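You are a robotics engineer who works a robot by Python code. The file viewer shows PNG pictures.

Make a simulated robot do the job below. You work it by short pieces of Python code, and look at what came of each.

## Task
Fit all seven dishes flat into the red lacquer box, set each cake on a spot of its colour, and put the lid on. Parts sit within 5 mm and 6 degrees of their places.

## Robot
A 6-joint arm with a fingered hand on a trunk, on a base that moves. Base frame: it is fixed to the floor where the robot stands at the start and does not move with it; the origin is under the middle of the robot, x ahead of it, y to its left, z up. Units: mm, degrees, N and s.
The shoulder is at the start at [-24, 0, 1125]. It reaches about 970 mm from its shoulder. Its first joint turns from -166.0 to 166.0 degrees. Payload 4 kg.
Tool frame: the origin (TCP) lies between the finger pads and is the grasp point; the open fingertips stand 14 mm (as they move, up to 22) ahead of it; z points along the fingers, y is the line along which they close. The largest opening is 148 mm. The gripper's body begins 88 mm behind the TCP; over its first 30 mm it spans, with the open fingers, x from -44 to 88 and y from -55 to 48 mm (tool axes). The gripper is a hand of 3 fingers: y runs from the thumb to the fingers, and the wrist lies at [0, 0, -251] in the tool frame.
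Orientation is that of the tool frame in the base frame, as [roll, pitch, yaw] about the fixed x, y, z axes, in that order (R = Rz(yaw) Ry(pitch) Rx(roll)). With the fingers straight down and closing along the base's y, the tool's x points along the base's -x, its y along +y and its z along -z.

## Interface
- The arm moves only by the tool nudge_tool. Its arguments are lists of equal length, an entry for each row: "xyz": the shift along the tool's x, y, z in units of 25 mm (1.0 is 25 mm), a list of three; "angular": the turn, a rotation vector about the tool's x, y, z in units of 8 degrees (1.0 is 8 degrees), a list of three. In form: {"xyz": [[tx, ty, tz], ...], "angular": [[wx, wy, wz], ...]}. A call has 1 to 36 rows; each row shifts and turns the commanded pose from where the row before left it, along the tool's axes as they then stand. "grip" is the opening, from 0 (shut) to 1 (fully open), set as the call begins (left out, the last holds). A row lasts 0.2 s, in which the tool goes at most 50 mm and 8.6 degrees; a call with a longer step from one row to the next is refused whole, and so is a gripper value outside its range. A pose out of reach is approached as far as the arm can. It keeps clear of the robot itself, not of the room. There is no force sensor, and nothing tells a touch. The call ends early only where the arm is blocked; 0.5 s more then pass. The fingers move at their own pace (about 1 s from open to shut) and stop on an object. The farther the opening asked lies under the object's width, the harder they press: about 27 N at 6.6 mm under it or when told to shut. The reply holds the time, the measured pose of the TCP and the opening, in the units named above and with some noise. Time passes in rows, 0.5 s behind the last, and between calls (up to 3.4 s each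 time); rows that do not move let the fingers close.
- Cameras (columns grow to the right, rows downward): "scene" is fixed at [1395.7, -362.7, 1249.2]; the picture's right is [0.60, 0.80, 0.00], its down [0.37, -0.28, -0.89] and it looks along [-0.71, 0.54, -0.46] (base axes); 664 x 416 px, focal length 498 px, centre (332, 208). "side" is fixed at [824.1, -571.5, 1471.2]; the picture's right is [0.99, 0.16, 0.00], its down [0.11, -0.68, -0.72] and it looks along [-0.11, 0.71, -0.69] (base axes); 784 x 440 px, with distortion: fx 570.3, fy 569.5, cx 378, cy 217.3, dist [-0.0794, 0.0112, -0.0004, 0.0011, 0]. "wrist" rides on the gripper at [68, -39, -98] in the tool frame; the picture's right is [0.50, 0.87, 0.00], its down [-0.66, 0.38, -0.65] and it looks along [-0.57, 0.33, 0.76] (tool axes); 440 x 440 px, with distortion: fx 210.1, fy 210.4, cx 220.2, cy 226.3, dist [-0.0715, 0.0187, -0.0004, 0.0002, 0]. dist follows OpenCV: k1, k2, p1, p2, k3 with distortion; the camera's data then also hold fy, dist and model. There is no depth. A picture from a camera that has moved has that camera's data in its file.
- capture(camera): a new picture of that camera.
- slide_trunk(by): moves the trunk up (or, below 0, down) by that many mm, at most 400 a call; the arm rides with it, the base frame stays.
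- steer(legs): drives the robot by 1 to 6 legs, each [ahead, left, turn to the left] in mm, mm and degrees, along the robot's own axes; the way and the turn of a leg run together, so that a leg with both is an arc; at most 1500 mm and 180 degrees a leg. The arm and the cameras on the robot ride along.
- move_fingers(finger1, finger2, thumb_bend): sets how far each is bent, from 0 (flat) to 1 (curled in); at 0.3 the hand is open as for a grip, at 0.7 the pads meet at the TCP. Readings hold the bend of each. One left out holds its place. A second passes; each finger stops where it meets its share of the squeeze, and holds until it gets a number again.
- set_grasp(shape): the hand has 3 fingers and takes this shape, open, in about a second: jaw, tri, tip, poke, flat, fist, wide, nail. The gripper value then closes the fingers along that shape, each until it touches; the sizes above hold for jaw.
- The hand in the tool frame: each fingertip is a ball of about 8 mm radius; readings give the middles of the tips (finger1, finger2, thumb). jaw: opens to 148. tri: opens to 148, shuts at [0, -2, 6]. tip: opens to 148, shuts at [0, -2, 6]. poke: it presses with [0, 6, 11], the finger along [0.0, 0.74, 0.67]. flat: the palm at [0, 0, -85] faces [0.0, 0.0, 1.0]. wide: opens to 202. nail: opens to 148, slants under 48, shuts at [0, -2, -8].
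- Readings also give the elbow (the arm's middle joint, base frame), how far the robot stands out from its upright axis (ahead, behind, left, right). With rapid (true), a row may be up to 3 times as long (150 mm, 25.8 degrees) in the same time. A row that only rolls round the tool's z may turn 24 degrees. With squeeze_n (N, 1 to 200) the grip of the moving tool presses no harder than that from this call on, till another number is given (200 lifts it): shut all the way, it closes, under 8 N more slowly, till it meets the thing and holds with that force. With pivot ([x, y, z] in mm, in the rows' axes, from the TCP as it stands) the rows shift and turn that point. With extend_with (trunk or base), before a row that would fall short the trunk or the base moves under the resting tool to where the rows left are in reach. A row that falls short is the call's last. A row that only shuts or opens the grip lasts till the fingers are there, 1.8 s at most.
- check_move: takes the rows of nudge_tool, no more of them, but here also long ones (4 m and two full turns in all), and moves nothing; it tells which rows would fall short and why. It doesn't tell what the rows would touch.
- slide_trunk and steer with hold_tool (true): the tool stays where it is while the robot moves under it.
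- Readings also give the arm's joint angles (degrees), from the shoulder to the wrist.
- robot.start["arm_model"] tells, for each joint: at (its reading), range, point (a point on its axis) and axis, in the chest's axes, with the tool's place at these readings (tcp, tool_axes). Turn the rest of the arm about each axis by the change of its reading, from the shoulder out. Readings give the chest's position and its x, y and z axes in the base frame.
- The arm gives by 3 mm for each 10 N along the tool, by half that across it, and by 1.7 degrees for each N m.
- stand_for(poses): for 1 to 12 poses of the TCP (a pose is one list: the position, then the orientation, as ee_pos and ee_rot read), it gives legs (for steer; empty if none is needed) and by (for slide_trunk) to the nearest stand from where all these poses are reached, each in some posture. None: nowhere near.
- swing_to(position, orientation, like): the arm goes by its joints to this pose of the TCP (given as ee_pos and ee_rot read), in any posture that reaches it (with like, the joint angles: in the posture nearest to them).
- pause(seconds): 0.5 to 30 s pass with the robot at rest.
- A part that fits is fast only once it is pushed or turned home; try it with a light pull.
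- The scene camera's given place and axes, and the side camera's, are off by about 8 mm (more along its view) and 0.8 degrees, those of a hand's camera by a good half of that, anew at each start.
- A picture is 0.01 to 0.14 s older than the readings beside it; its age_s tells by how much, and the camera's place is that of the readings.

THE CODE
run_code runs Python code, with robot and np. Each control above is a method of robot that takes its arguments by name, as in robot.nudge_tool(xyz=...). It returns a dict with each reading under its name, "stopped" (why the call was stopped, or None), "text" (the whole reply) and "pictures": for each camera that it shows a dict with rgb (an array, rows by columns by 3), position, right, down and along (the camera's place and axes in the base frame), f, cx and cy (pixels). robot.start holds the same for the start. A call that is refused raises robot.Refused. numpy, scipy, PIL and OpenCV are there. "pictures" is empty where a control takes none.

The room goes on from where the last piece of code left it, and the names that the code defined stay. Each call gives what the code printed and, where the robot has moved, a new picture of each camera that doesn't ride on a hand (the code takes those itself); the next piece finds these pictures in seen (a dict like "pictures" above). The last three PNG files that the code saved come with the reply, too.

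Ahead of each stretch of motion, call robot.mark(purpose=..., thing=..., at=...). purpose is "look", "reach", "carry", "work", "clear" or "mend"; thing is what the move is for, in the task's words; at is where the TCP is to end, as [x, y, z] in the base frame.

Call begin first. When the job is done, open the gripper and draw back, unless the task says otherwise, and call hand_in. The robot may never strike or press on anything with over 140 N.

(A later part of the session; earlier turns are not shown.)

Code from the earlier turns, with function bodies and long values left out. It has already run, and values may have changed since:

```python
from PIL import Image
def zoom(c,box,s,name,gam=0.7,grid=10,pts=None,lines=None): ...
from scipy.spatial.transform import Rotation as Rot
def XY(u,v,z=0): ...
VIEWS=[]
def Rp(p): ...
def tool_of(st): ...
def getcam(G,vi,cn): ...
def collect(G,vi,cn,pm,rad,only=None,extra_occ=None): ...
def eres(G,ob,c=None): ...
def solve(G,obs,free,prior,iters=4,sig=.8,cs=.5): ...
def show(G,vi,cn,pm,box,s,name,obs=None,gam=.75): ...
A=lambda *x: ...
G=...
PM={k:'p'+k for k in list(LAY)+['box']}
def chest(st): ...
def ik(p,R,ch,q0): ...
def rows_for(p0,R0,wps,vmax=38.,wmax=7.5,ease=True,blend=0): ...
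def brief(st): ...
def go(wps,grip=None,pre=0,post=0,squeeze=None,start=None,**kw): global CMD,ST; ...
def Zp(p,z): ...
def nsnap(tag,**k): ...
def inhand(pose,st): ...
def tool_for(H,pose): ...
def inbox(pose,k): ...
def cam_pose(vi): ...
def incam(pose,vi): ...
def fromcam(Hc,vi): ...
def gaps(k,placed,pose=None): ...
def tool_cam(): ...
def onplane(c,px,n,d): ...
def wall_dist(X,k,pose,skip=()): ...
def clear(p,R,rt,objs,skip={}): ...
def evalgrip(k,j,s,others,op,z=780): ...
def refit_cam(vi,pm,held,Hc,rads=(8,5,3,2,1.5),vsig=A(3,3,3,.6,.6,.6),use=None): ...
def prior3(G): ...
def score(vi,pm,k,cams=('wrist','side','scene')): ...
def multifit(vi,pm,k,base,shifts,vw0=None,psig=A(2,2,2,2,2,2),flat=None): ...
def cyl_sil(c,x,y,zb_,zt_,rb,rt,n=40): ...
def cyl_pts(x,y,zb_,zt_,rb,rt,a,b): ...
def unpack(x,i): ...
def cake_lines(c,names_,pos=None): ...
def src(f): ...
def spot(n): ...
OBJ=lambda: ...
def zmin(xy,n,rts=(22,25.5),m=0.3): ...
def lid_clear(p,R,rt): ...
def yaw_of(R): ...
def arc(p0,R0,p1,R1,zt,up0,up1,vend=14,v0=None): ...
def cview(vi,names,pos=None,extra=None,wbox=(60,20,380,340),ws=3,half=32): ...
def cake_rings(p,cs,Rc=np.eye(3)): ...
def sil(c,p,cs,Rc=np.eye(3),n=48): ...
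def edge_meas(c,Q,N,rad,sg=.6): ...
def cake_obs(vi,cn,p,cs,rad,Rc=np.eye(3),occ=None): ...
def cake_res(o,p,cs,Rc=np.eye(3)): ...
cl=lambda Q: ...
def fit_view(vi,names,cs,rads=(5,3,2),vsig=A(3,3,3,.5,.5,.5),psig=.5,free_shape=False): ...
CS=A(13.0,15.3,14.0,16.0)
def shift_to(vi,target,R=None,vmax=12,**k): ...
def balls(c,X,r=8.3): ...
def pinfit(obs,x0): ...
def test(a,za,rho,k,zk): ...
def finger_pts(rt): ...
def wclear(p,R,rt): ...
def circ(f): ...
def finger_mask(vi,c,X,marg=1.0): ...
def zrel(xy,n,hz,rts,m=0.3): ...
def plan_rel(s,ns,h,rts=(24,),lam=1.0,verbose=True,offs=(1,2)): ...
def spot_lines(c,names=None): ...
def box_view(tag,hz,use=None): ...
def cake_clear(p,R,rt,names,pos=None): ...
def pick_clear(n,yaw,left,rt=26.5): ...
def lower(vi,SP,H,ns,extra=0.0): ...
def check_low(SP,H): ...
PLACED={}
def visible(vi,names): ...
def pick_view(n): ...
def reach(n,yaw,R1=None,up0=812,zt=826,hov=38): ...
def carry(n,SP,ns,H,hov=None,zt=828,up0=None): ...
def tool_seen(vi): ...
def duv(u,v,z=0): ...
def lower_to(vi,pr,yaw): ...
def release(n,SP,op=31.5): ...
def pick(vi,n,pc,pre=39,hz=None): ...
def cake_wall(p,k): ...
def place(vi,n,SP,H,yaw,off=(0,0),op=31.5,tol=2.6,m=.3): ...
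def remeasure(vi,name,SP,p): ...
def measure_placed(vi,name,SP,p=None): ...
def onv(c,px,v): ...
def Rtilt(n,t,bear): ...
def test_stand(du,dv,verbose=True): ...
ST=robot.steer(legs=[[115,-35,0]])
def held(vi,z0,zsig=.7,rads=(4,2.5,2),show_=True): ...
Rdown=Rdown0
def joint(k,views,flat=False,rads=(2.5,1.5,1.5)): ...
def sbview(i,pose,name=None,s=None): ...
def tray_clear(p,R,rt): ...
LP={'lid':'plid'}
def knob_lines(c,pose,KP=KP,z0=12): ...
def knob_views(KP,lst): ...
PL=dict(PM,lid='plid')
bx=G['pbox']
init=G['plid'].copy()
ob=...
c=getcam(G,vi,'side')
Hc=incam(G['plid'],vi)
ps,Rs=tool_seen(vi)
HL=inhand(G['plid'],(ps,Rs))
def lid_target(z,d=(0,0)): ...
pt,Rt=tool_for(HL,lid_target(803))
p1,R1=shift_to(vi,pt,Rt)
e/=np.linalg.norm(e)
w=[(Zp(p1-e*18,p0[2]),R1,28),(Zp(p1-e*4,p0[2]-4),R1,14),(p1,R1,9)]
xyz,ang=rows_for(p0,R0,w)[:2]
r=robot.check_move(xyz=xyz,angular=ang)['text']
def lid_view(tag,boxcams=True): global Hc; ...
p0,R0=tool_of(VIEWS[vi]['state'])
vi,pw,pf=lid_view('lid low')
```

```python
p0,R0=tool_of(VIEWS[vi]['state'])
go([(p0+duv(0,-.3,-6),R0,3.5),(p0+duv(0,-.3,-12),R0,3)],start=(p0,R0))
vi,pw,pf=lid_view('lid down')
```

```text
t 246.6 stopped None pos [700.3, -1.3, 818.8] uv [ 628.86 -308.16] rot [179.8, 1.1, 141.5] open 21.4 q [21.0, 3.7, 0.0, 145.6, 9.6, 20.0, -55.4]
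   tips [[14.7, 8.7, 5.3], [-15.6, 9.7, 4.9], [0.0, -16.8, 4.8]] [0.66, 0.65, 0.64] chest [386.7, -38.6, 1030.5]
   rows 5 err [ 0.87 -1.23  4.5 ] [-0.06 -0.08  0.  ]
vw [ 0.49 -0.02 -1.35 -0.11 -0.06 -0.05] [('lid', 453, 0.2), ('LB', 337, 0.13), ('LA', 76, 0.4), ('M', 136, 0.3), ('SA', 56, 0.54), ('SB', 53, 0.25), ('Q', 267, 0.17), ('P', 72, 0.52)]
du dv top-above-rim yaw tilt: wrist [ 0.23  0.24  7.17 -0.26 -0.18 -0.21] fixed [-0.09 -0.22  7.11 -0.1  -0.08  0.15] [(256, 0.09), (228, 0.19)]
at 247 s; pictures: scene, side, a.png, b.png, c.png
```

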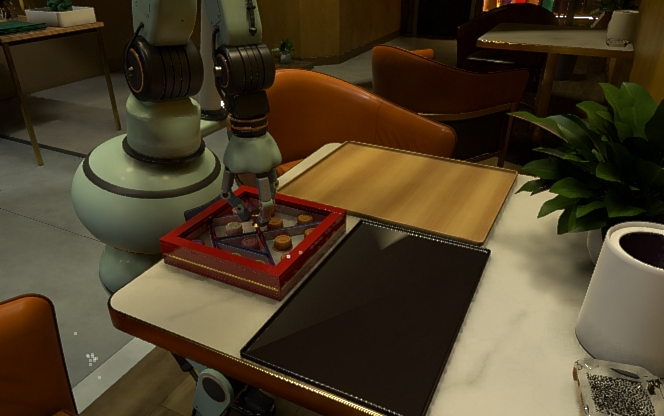

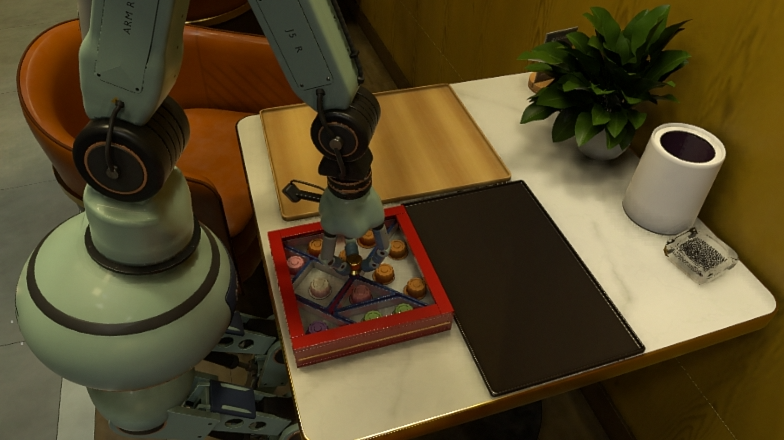

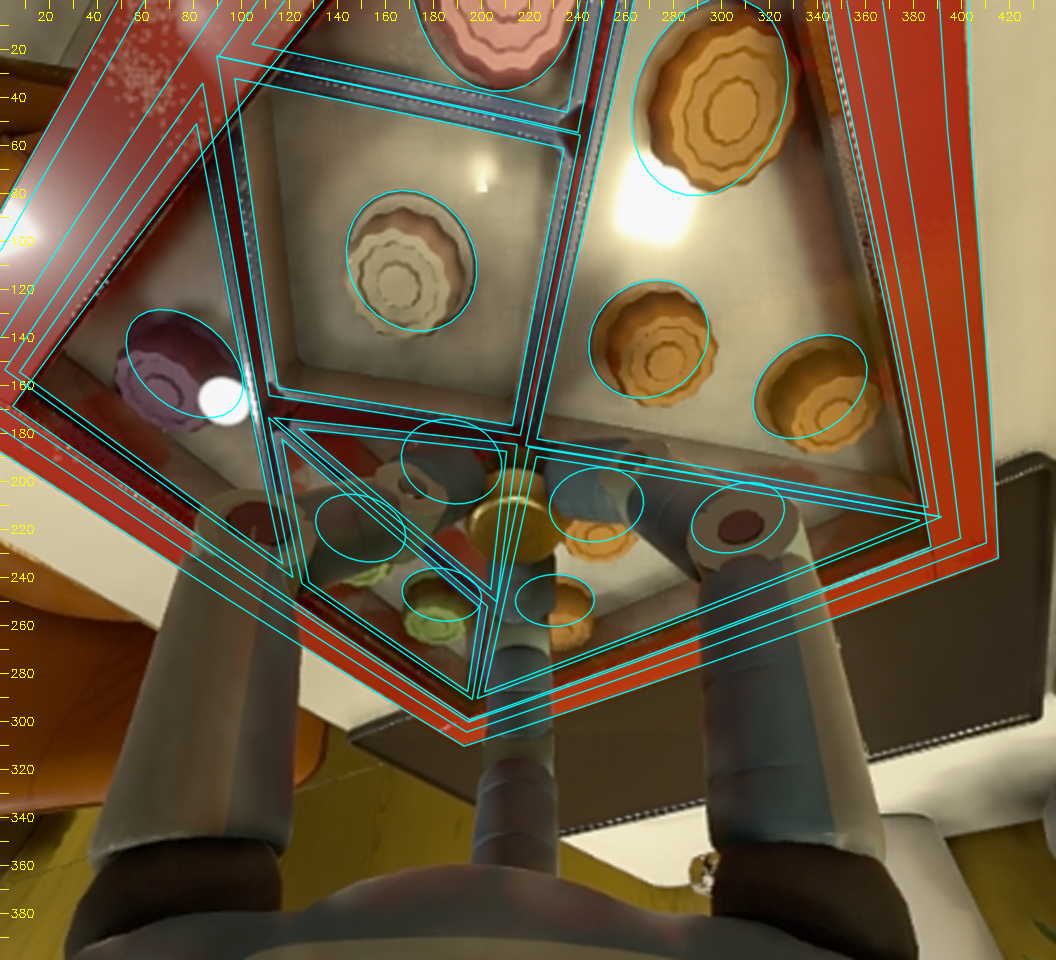

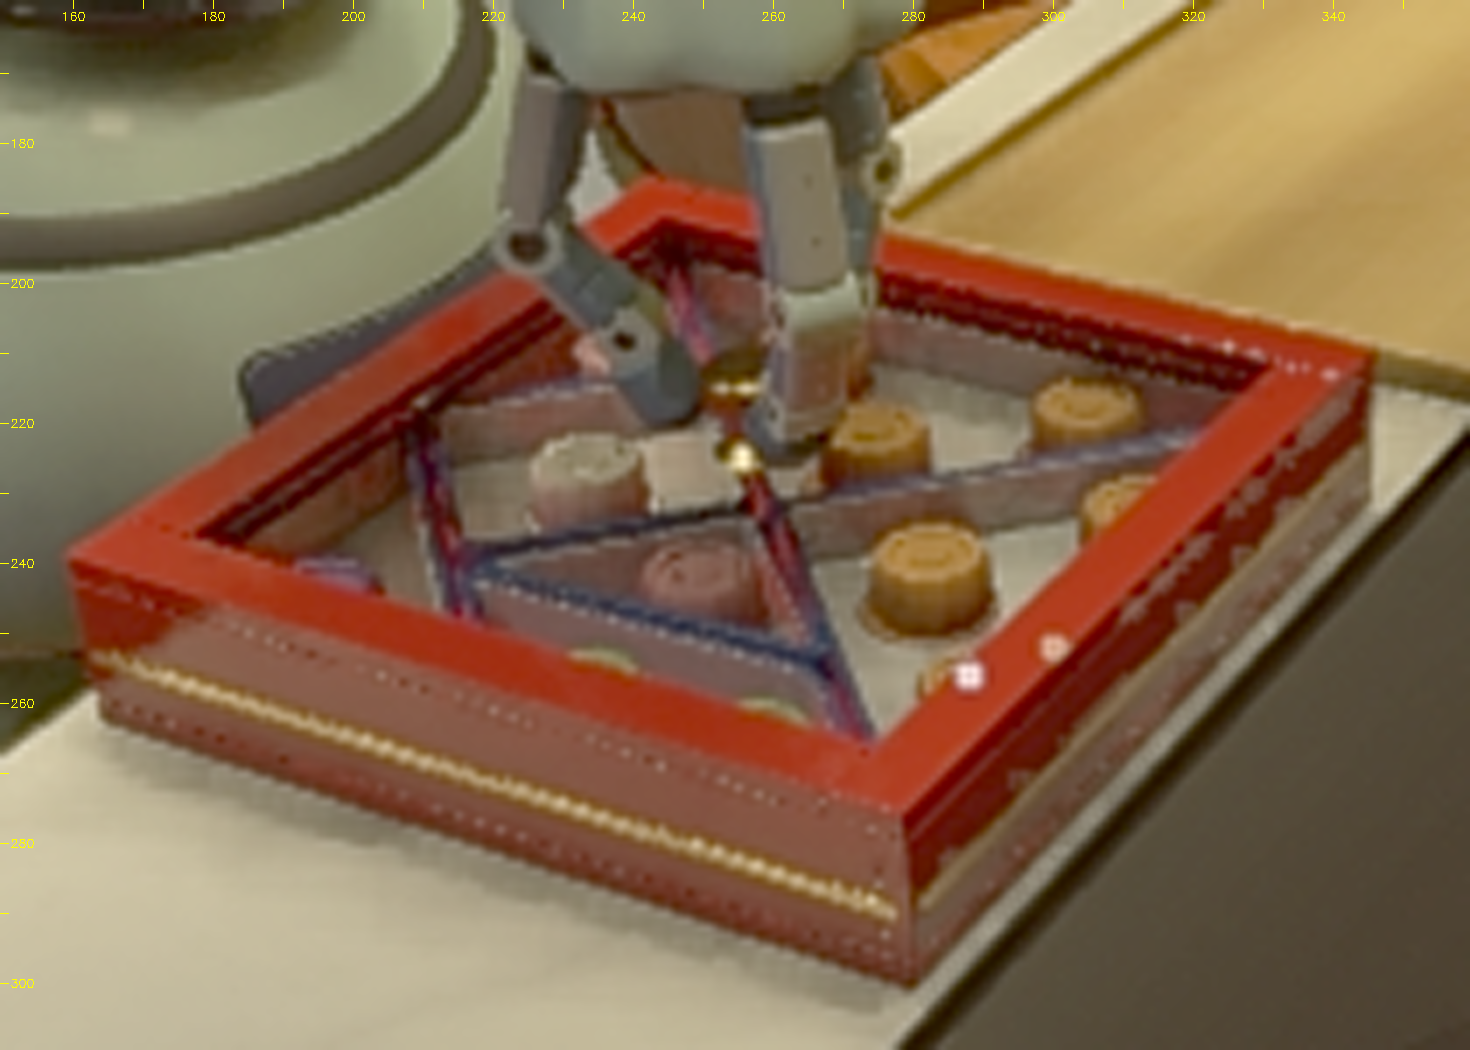

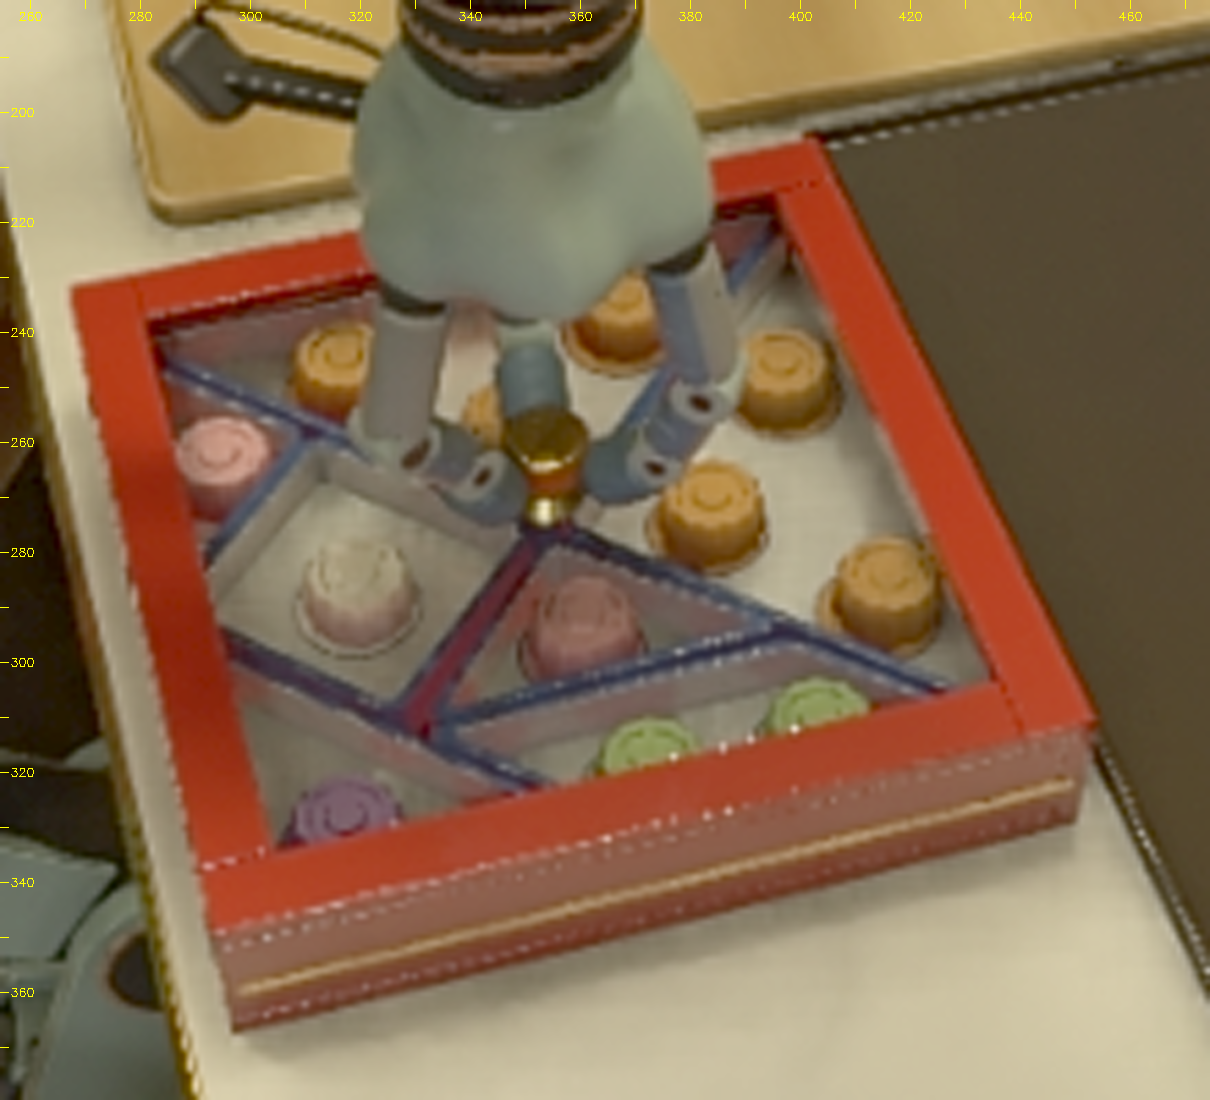

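```python
p0,R0=tool_of(VIEWS[vi]['state']); pend=XY(665,-255,945)
robot.mark(purpose='clear',thing='lid',at=[float(x) for x in pend])
up=lambda d:(R0.T@A(0,0,d)/25).tolist()
ST=robot.nudge_tool(xyz=[up(3),up(.5),up(6),up(14),up(18)],angular=[[0.,0.,0.]]*5,grip=44/148); brief(ST)
p0,R0=tool_of(ST); w=[(p0+[0,0,30],R0),(pend,Rdown(26))]
xyz,ang=rows_for(p0,R0,w)[:2]; r=robot.check_move(xyz=xyz,angular=ang)['text']; print(r[:120])
if 'every row is in reach' in r and p0[2]>845: go(w,grip=1.0,squeeze=200,start=(p0,R0),post=1)
vi=nsnap('final'); G['plid']=A(*bx[:2],787.9,bx[3],0,0); init=G['plid'].copy()
for rad in(4,2.5,1.5):
    o2=[o for o in collect(G,vi,'wrist',PM,rad) if o['k']!='box']; solve(G,o2,['vw%d'%vi],lambda G:G['vw%d'%vi]/A(2,2,2,.3,.3,.3),3,cs=max(.4,rad/5))
    ob=collect(G,vi,'wrist',LP,rad)+collect(G,vi,'side',LP,1.5)+collect(G,vi,'scene',LP,1.5); solve(G,ob,['plid'],lambda G:(G['plid']-init)/5,3,cs=.4)
p=G['plid']; print('lid - box',np.round(p[:2]-bx[:2],2),'top above rim',round(p[2]+12-792.8,2),'yaw',round(p[3]-bx[3],2),'tilt',np.round(p[4:],2))
print([(o['k'],len(o['m']),round(float(np.median(np.abs(eres(G,o)))),2)) for o in o2])
for k in PM:
    if k!='box': print(k,np.round(inbox(G[PM[k]],k),1))
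print({n:(s,round(float(np.linalg.norm((q-spot(s))[:2])),1)) for n,(s,q) in PLACED.items()})
c=getcam(G,vi,'wrist'); zoom(c,(0,0,440,330),3,'a.png',gam=.65,lines=[cl(sil(c,PLACED[n][1],CS)[0]) for n in PLACED])
zoom(getcam(G,vi,'scene'),(150,160,360,310),6,'b.png',gam=.55); c=getcam(G,vi,'side'); zoom(c,(255,180,475,380),5,'c.png',gam=.55,lines=[cl(sil(c,PLACED[n][1],CS)[0]) for n in PLACED]);
```

```text
t 248.2 stopped None pos [699.1, 0.4, 856.5] uv [ 628.52 -306.11] rot [179.9, 1.0, 141.4] open 46.0 q [21.6, -3.0, 0.0, 144.2, 7.3, 28.0, -53.5]
   tips [[26.0, 15.5, 4.1], [-24.9, 14.5, 5.9], [-0.3, -30.3, 5.7]] [0.59, 0.58, 0.57] chest [387.2, -38.6, 1030.4]
every row is in reach
fingertips at the last pose, as now bent (base frame): [[699.0, 90.0, 939.0], [740.0, 58.0, 939.0]
t 249.6 stopped None pos [708.7, 60.6, 945.0] uv [ 663.54 -256.21] rot [-179.9, 0.3, 141.9] open 147.4 q [10.3, -12.4, 0.0, 134.0, 2.2, 47.7, -37.8]
   tips [[70.7, 40.7, 5.6], [-70.9, 41.1, 6.1], [-0.4, -81.9, 5.5]] [0.3, 0.3, 0.3] chest [387.1, -38.6, 1030.4]
   rows 6 err [-0.78 -1.72  0.  ] [-0.26 -0.17 -0.1 ]
lid - box [0.01 0.02] top above rim 7.05 yaw -0.16 tilt [-0.04 -0.03]
[('LB', 194, 0.2), ('LA', 239, 0.35), ('M', 97, 0.2), ('SA', 57, 0.52), ('SB', 92, 0.1), ('Q', 143, 0.2), ('P', 131, 0.2)]
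LB [-1.   1.4  0.  -0.2  0.   0. ]
LA [-2.4  1.2  0.  -0.   0.   0. ]
M [ 1.1 -0.9  0.  -0.   0.   0. ]
SA [-1.9 -1.2  0.  -0.   0.   0. ]
SB [-0.9  0.8 -0.   2.8  0.   0. ]
Q [-3.  -1.8  0.  -0.3  0.   0. ]
P [0.5 1.1 0.  0.8 0.  0. ]
{'o3': ('LB1', 1.3), 'p1': ('SA0', 2.9), 'g1': ('P1', 2.0), 'o1': ('LB0', 1.7), 'w1': ('Q0', 1.5), 'v1': ('M0', 1.5), 'o4': ('LB2', 1.2), 'o2': ('LA1', 0.8), 'o5': ('LA0', 2.3), 'o6': ('LA2', 2.7), 'p2': ('SB0', 0.4), 'g2': ('P0', 1.1)}
at 250 s; pictures: scene, side, a.png, b.png, c.png
```

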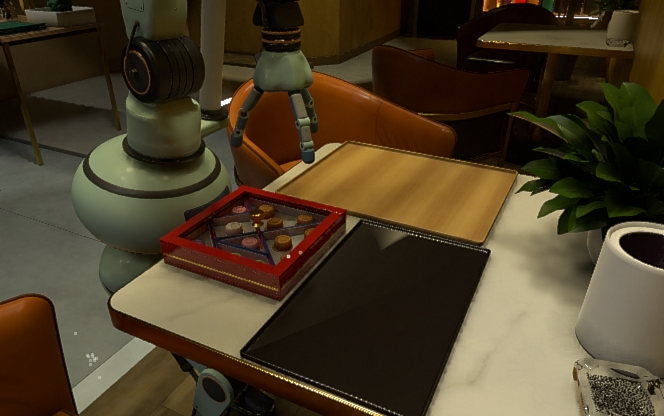

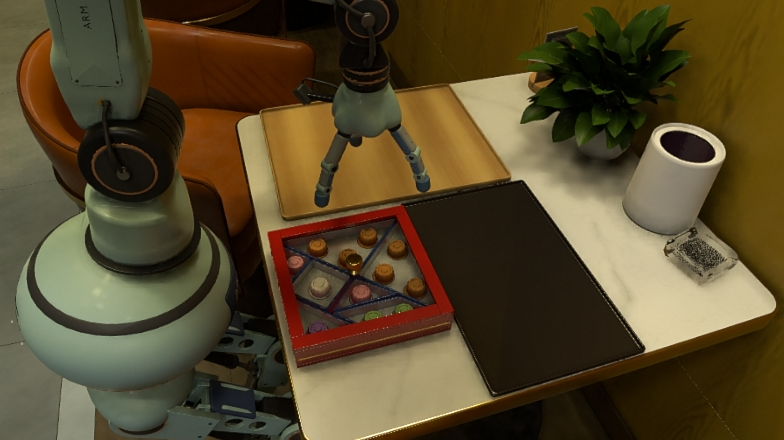

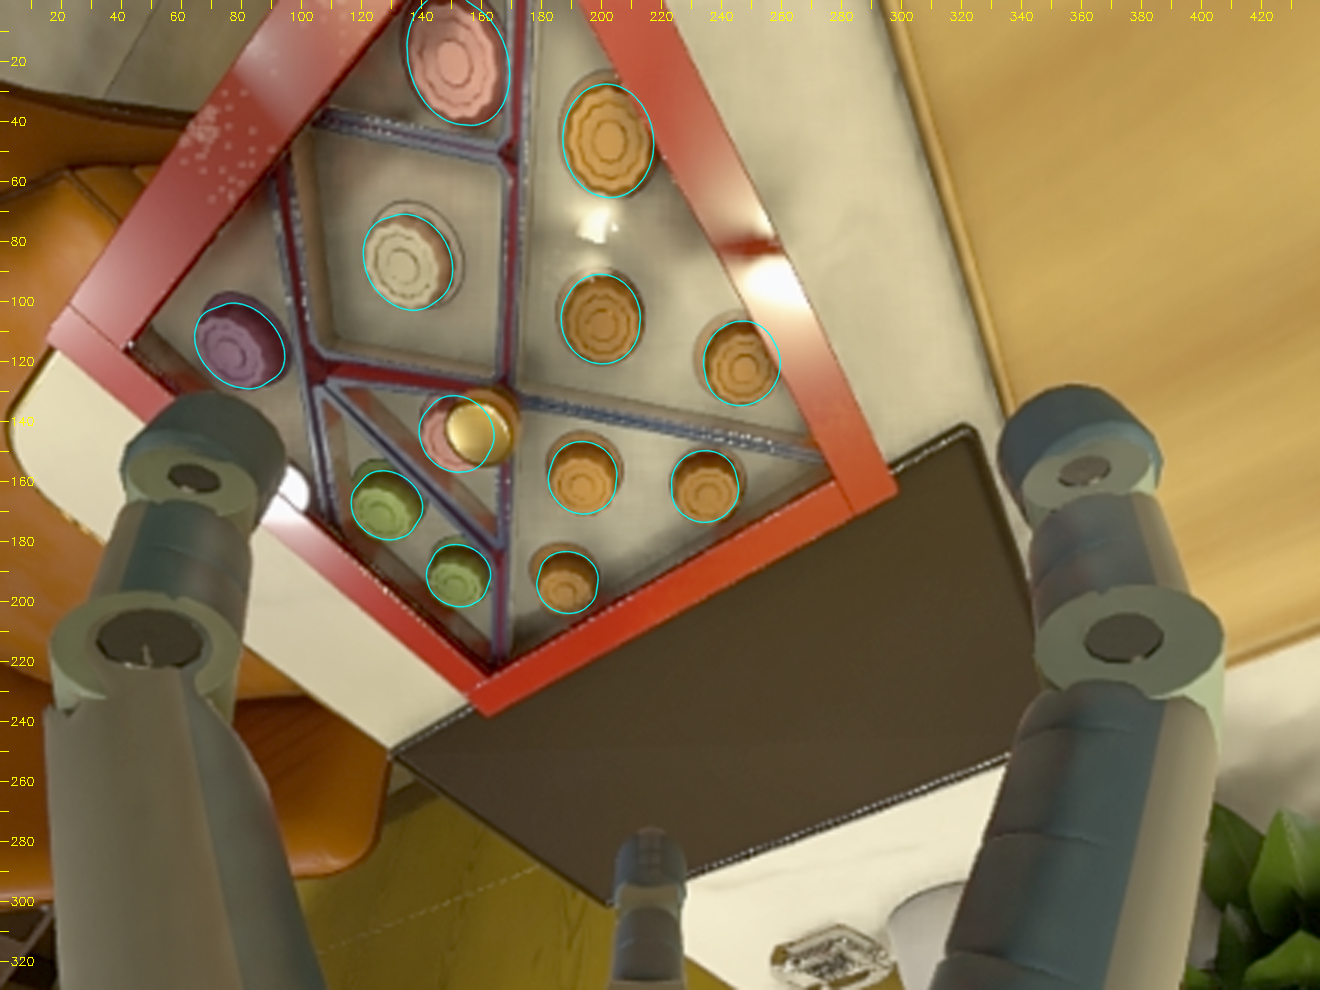

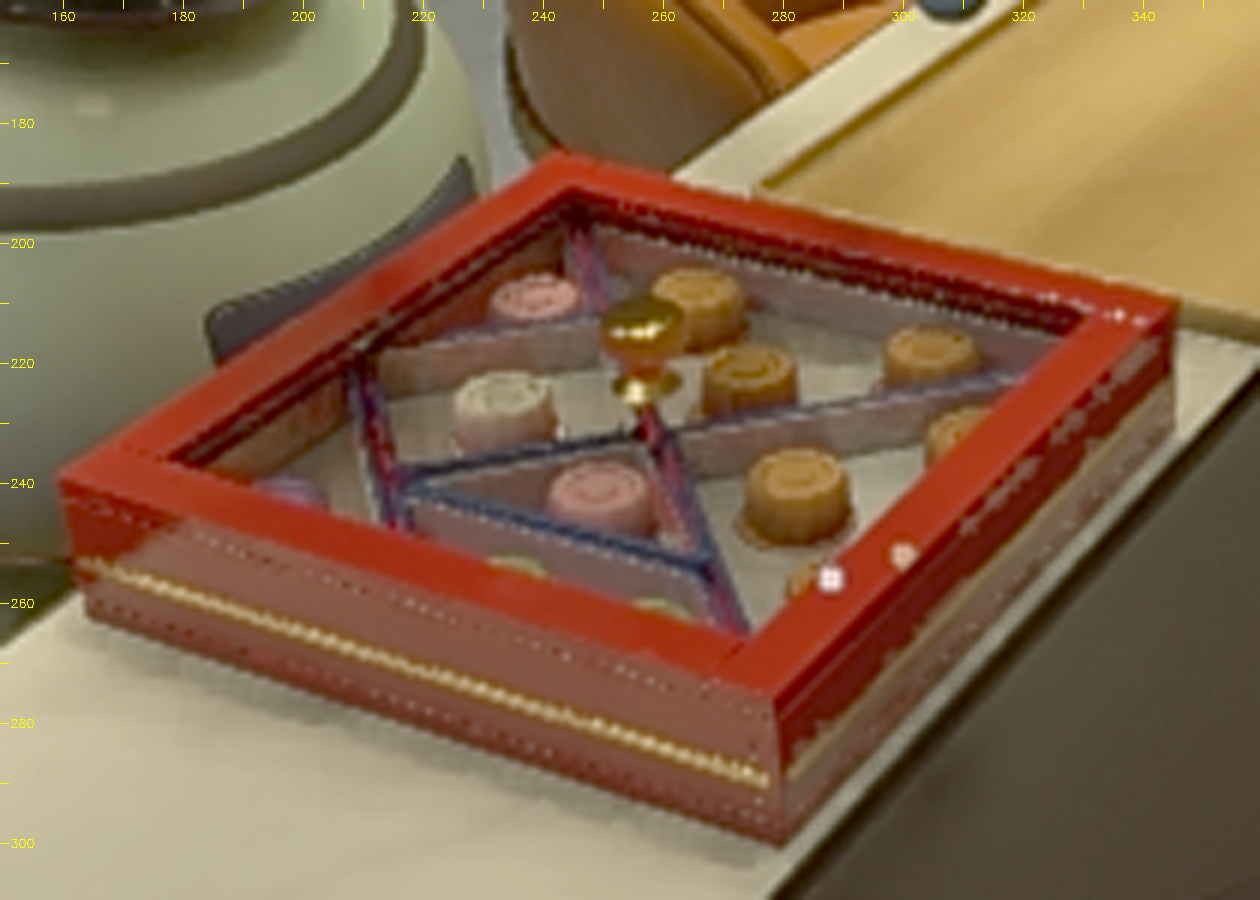

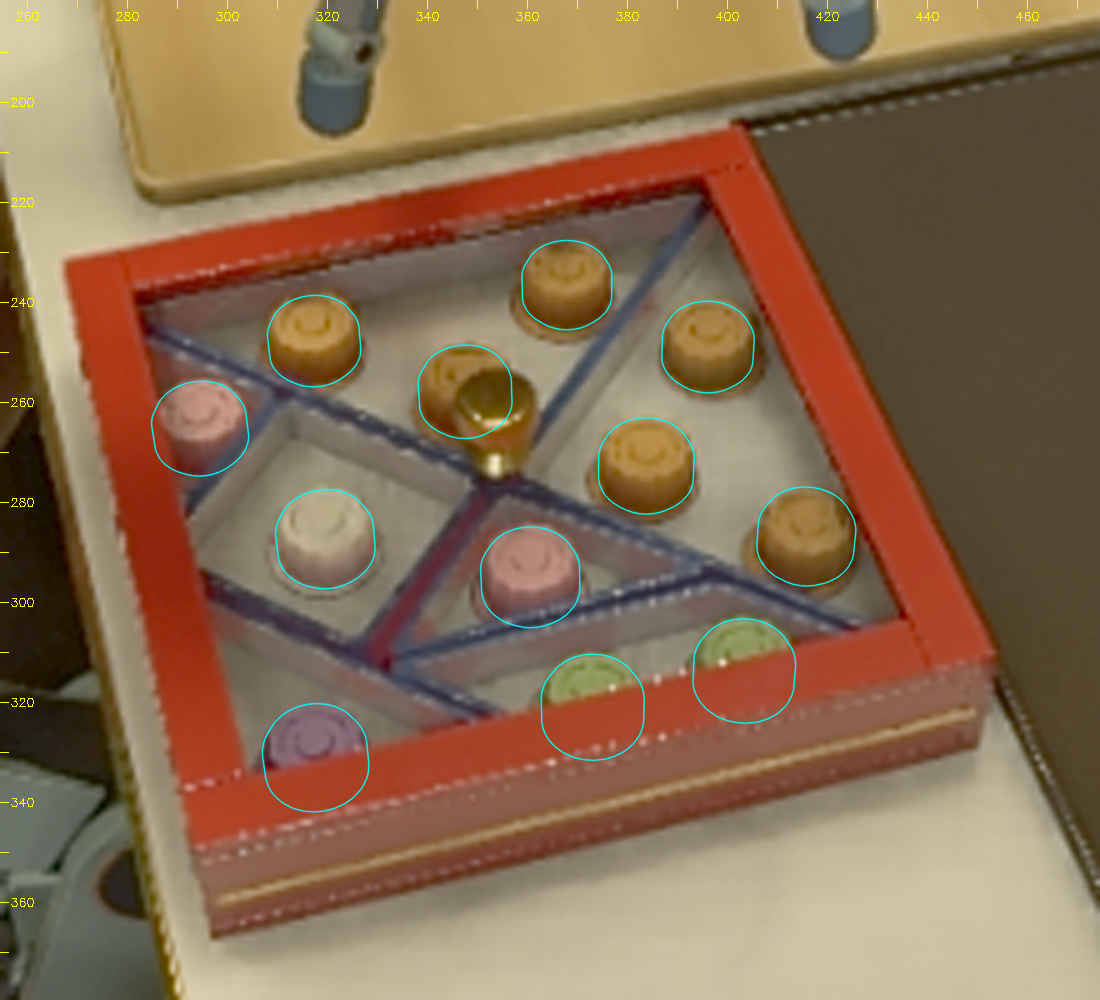

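Request:
hand_in()

```text
Handed in.
```

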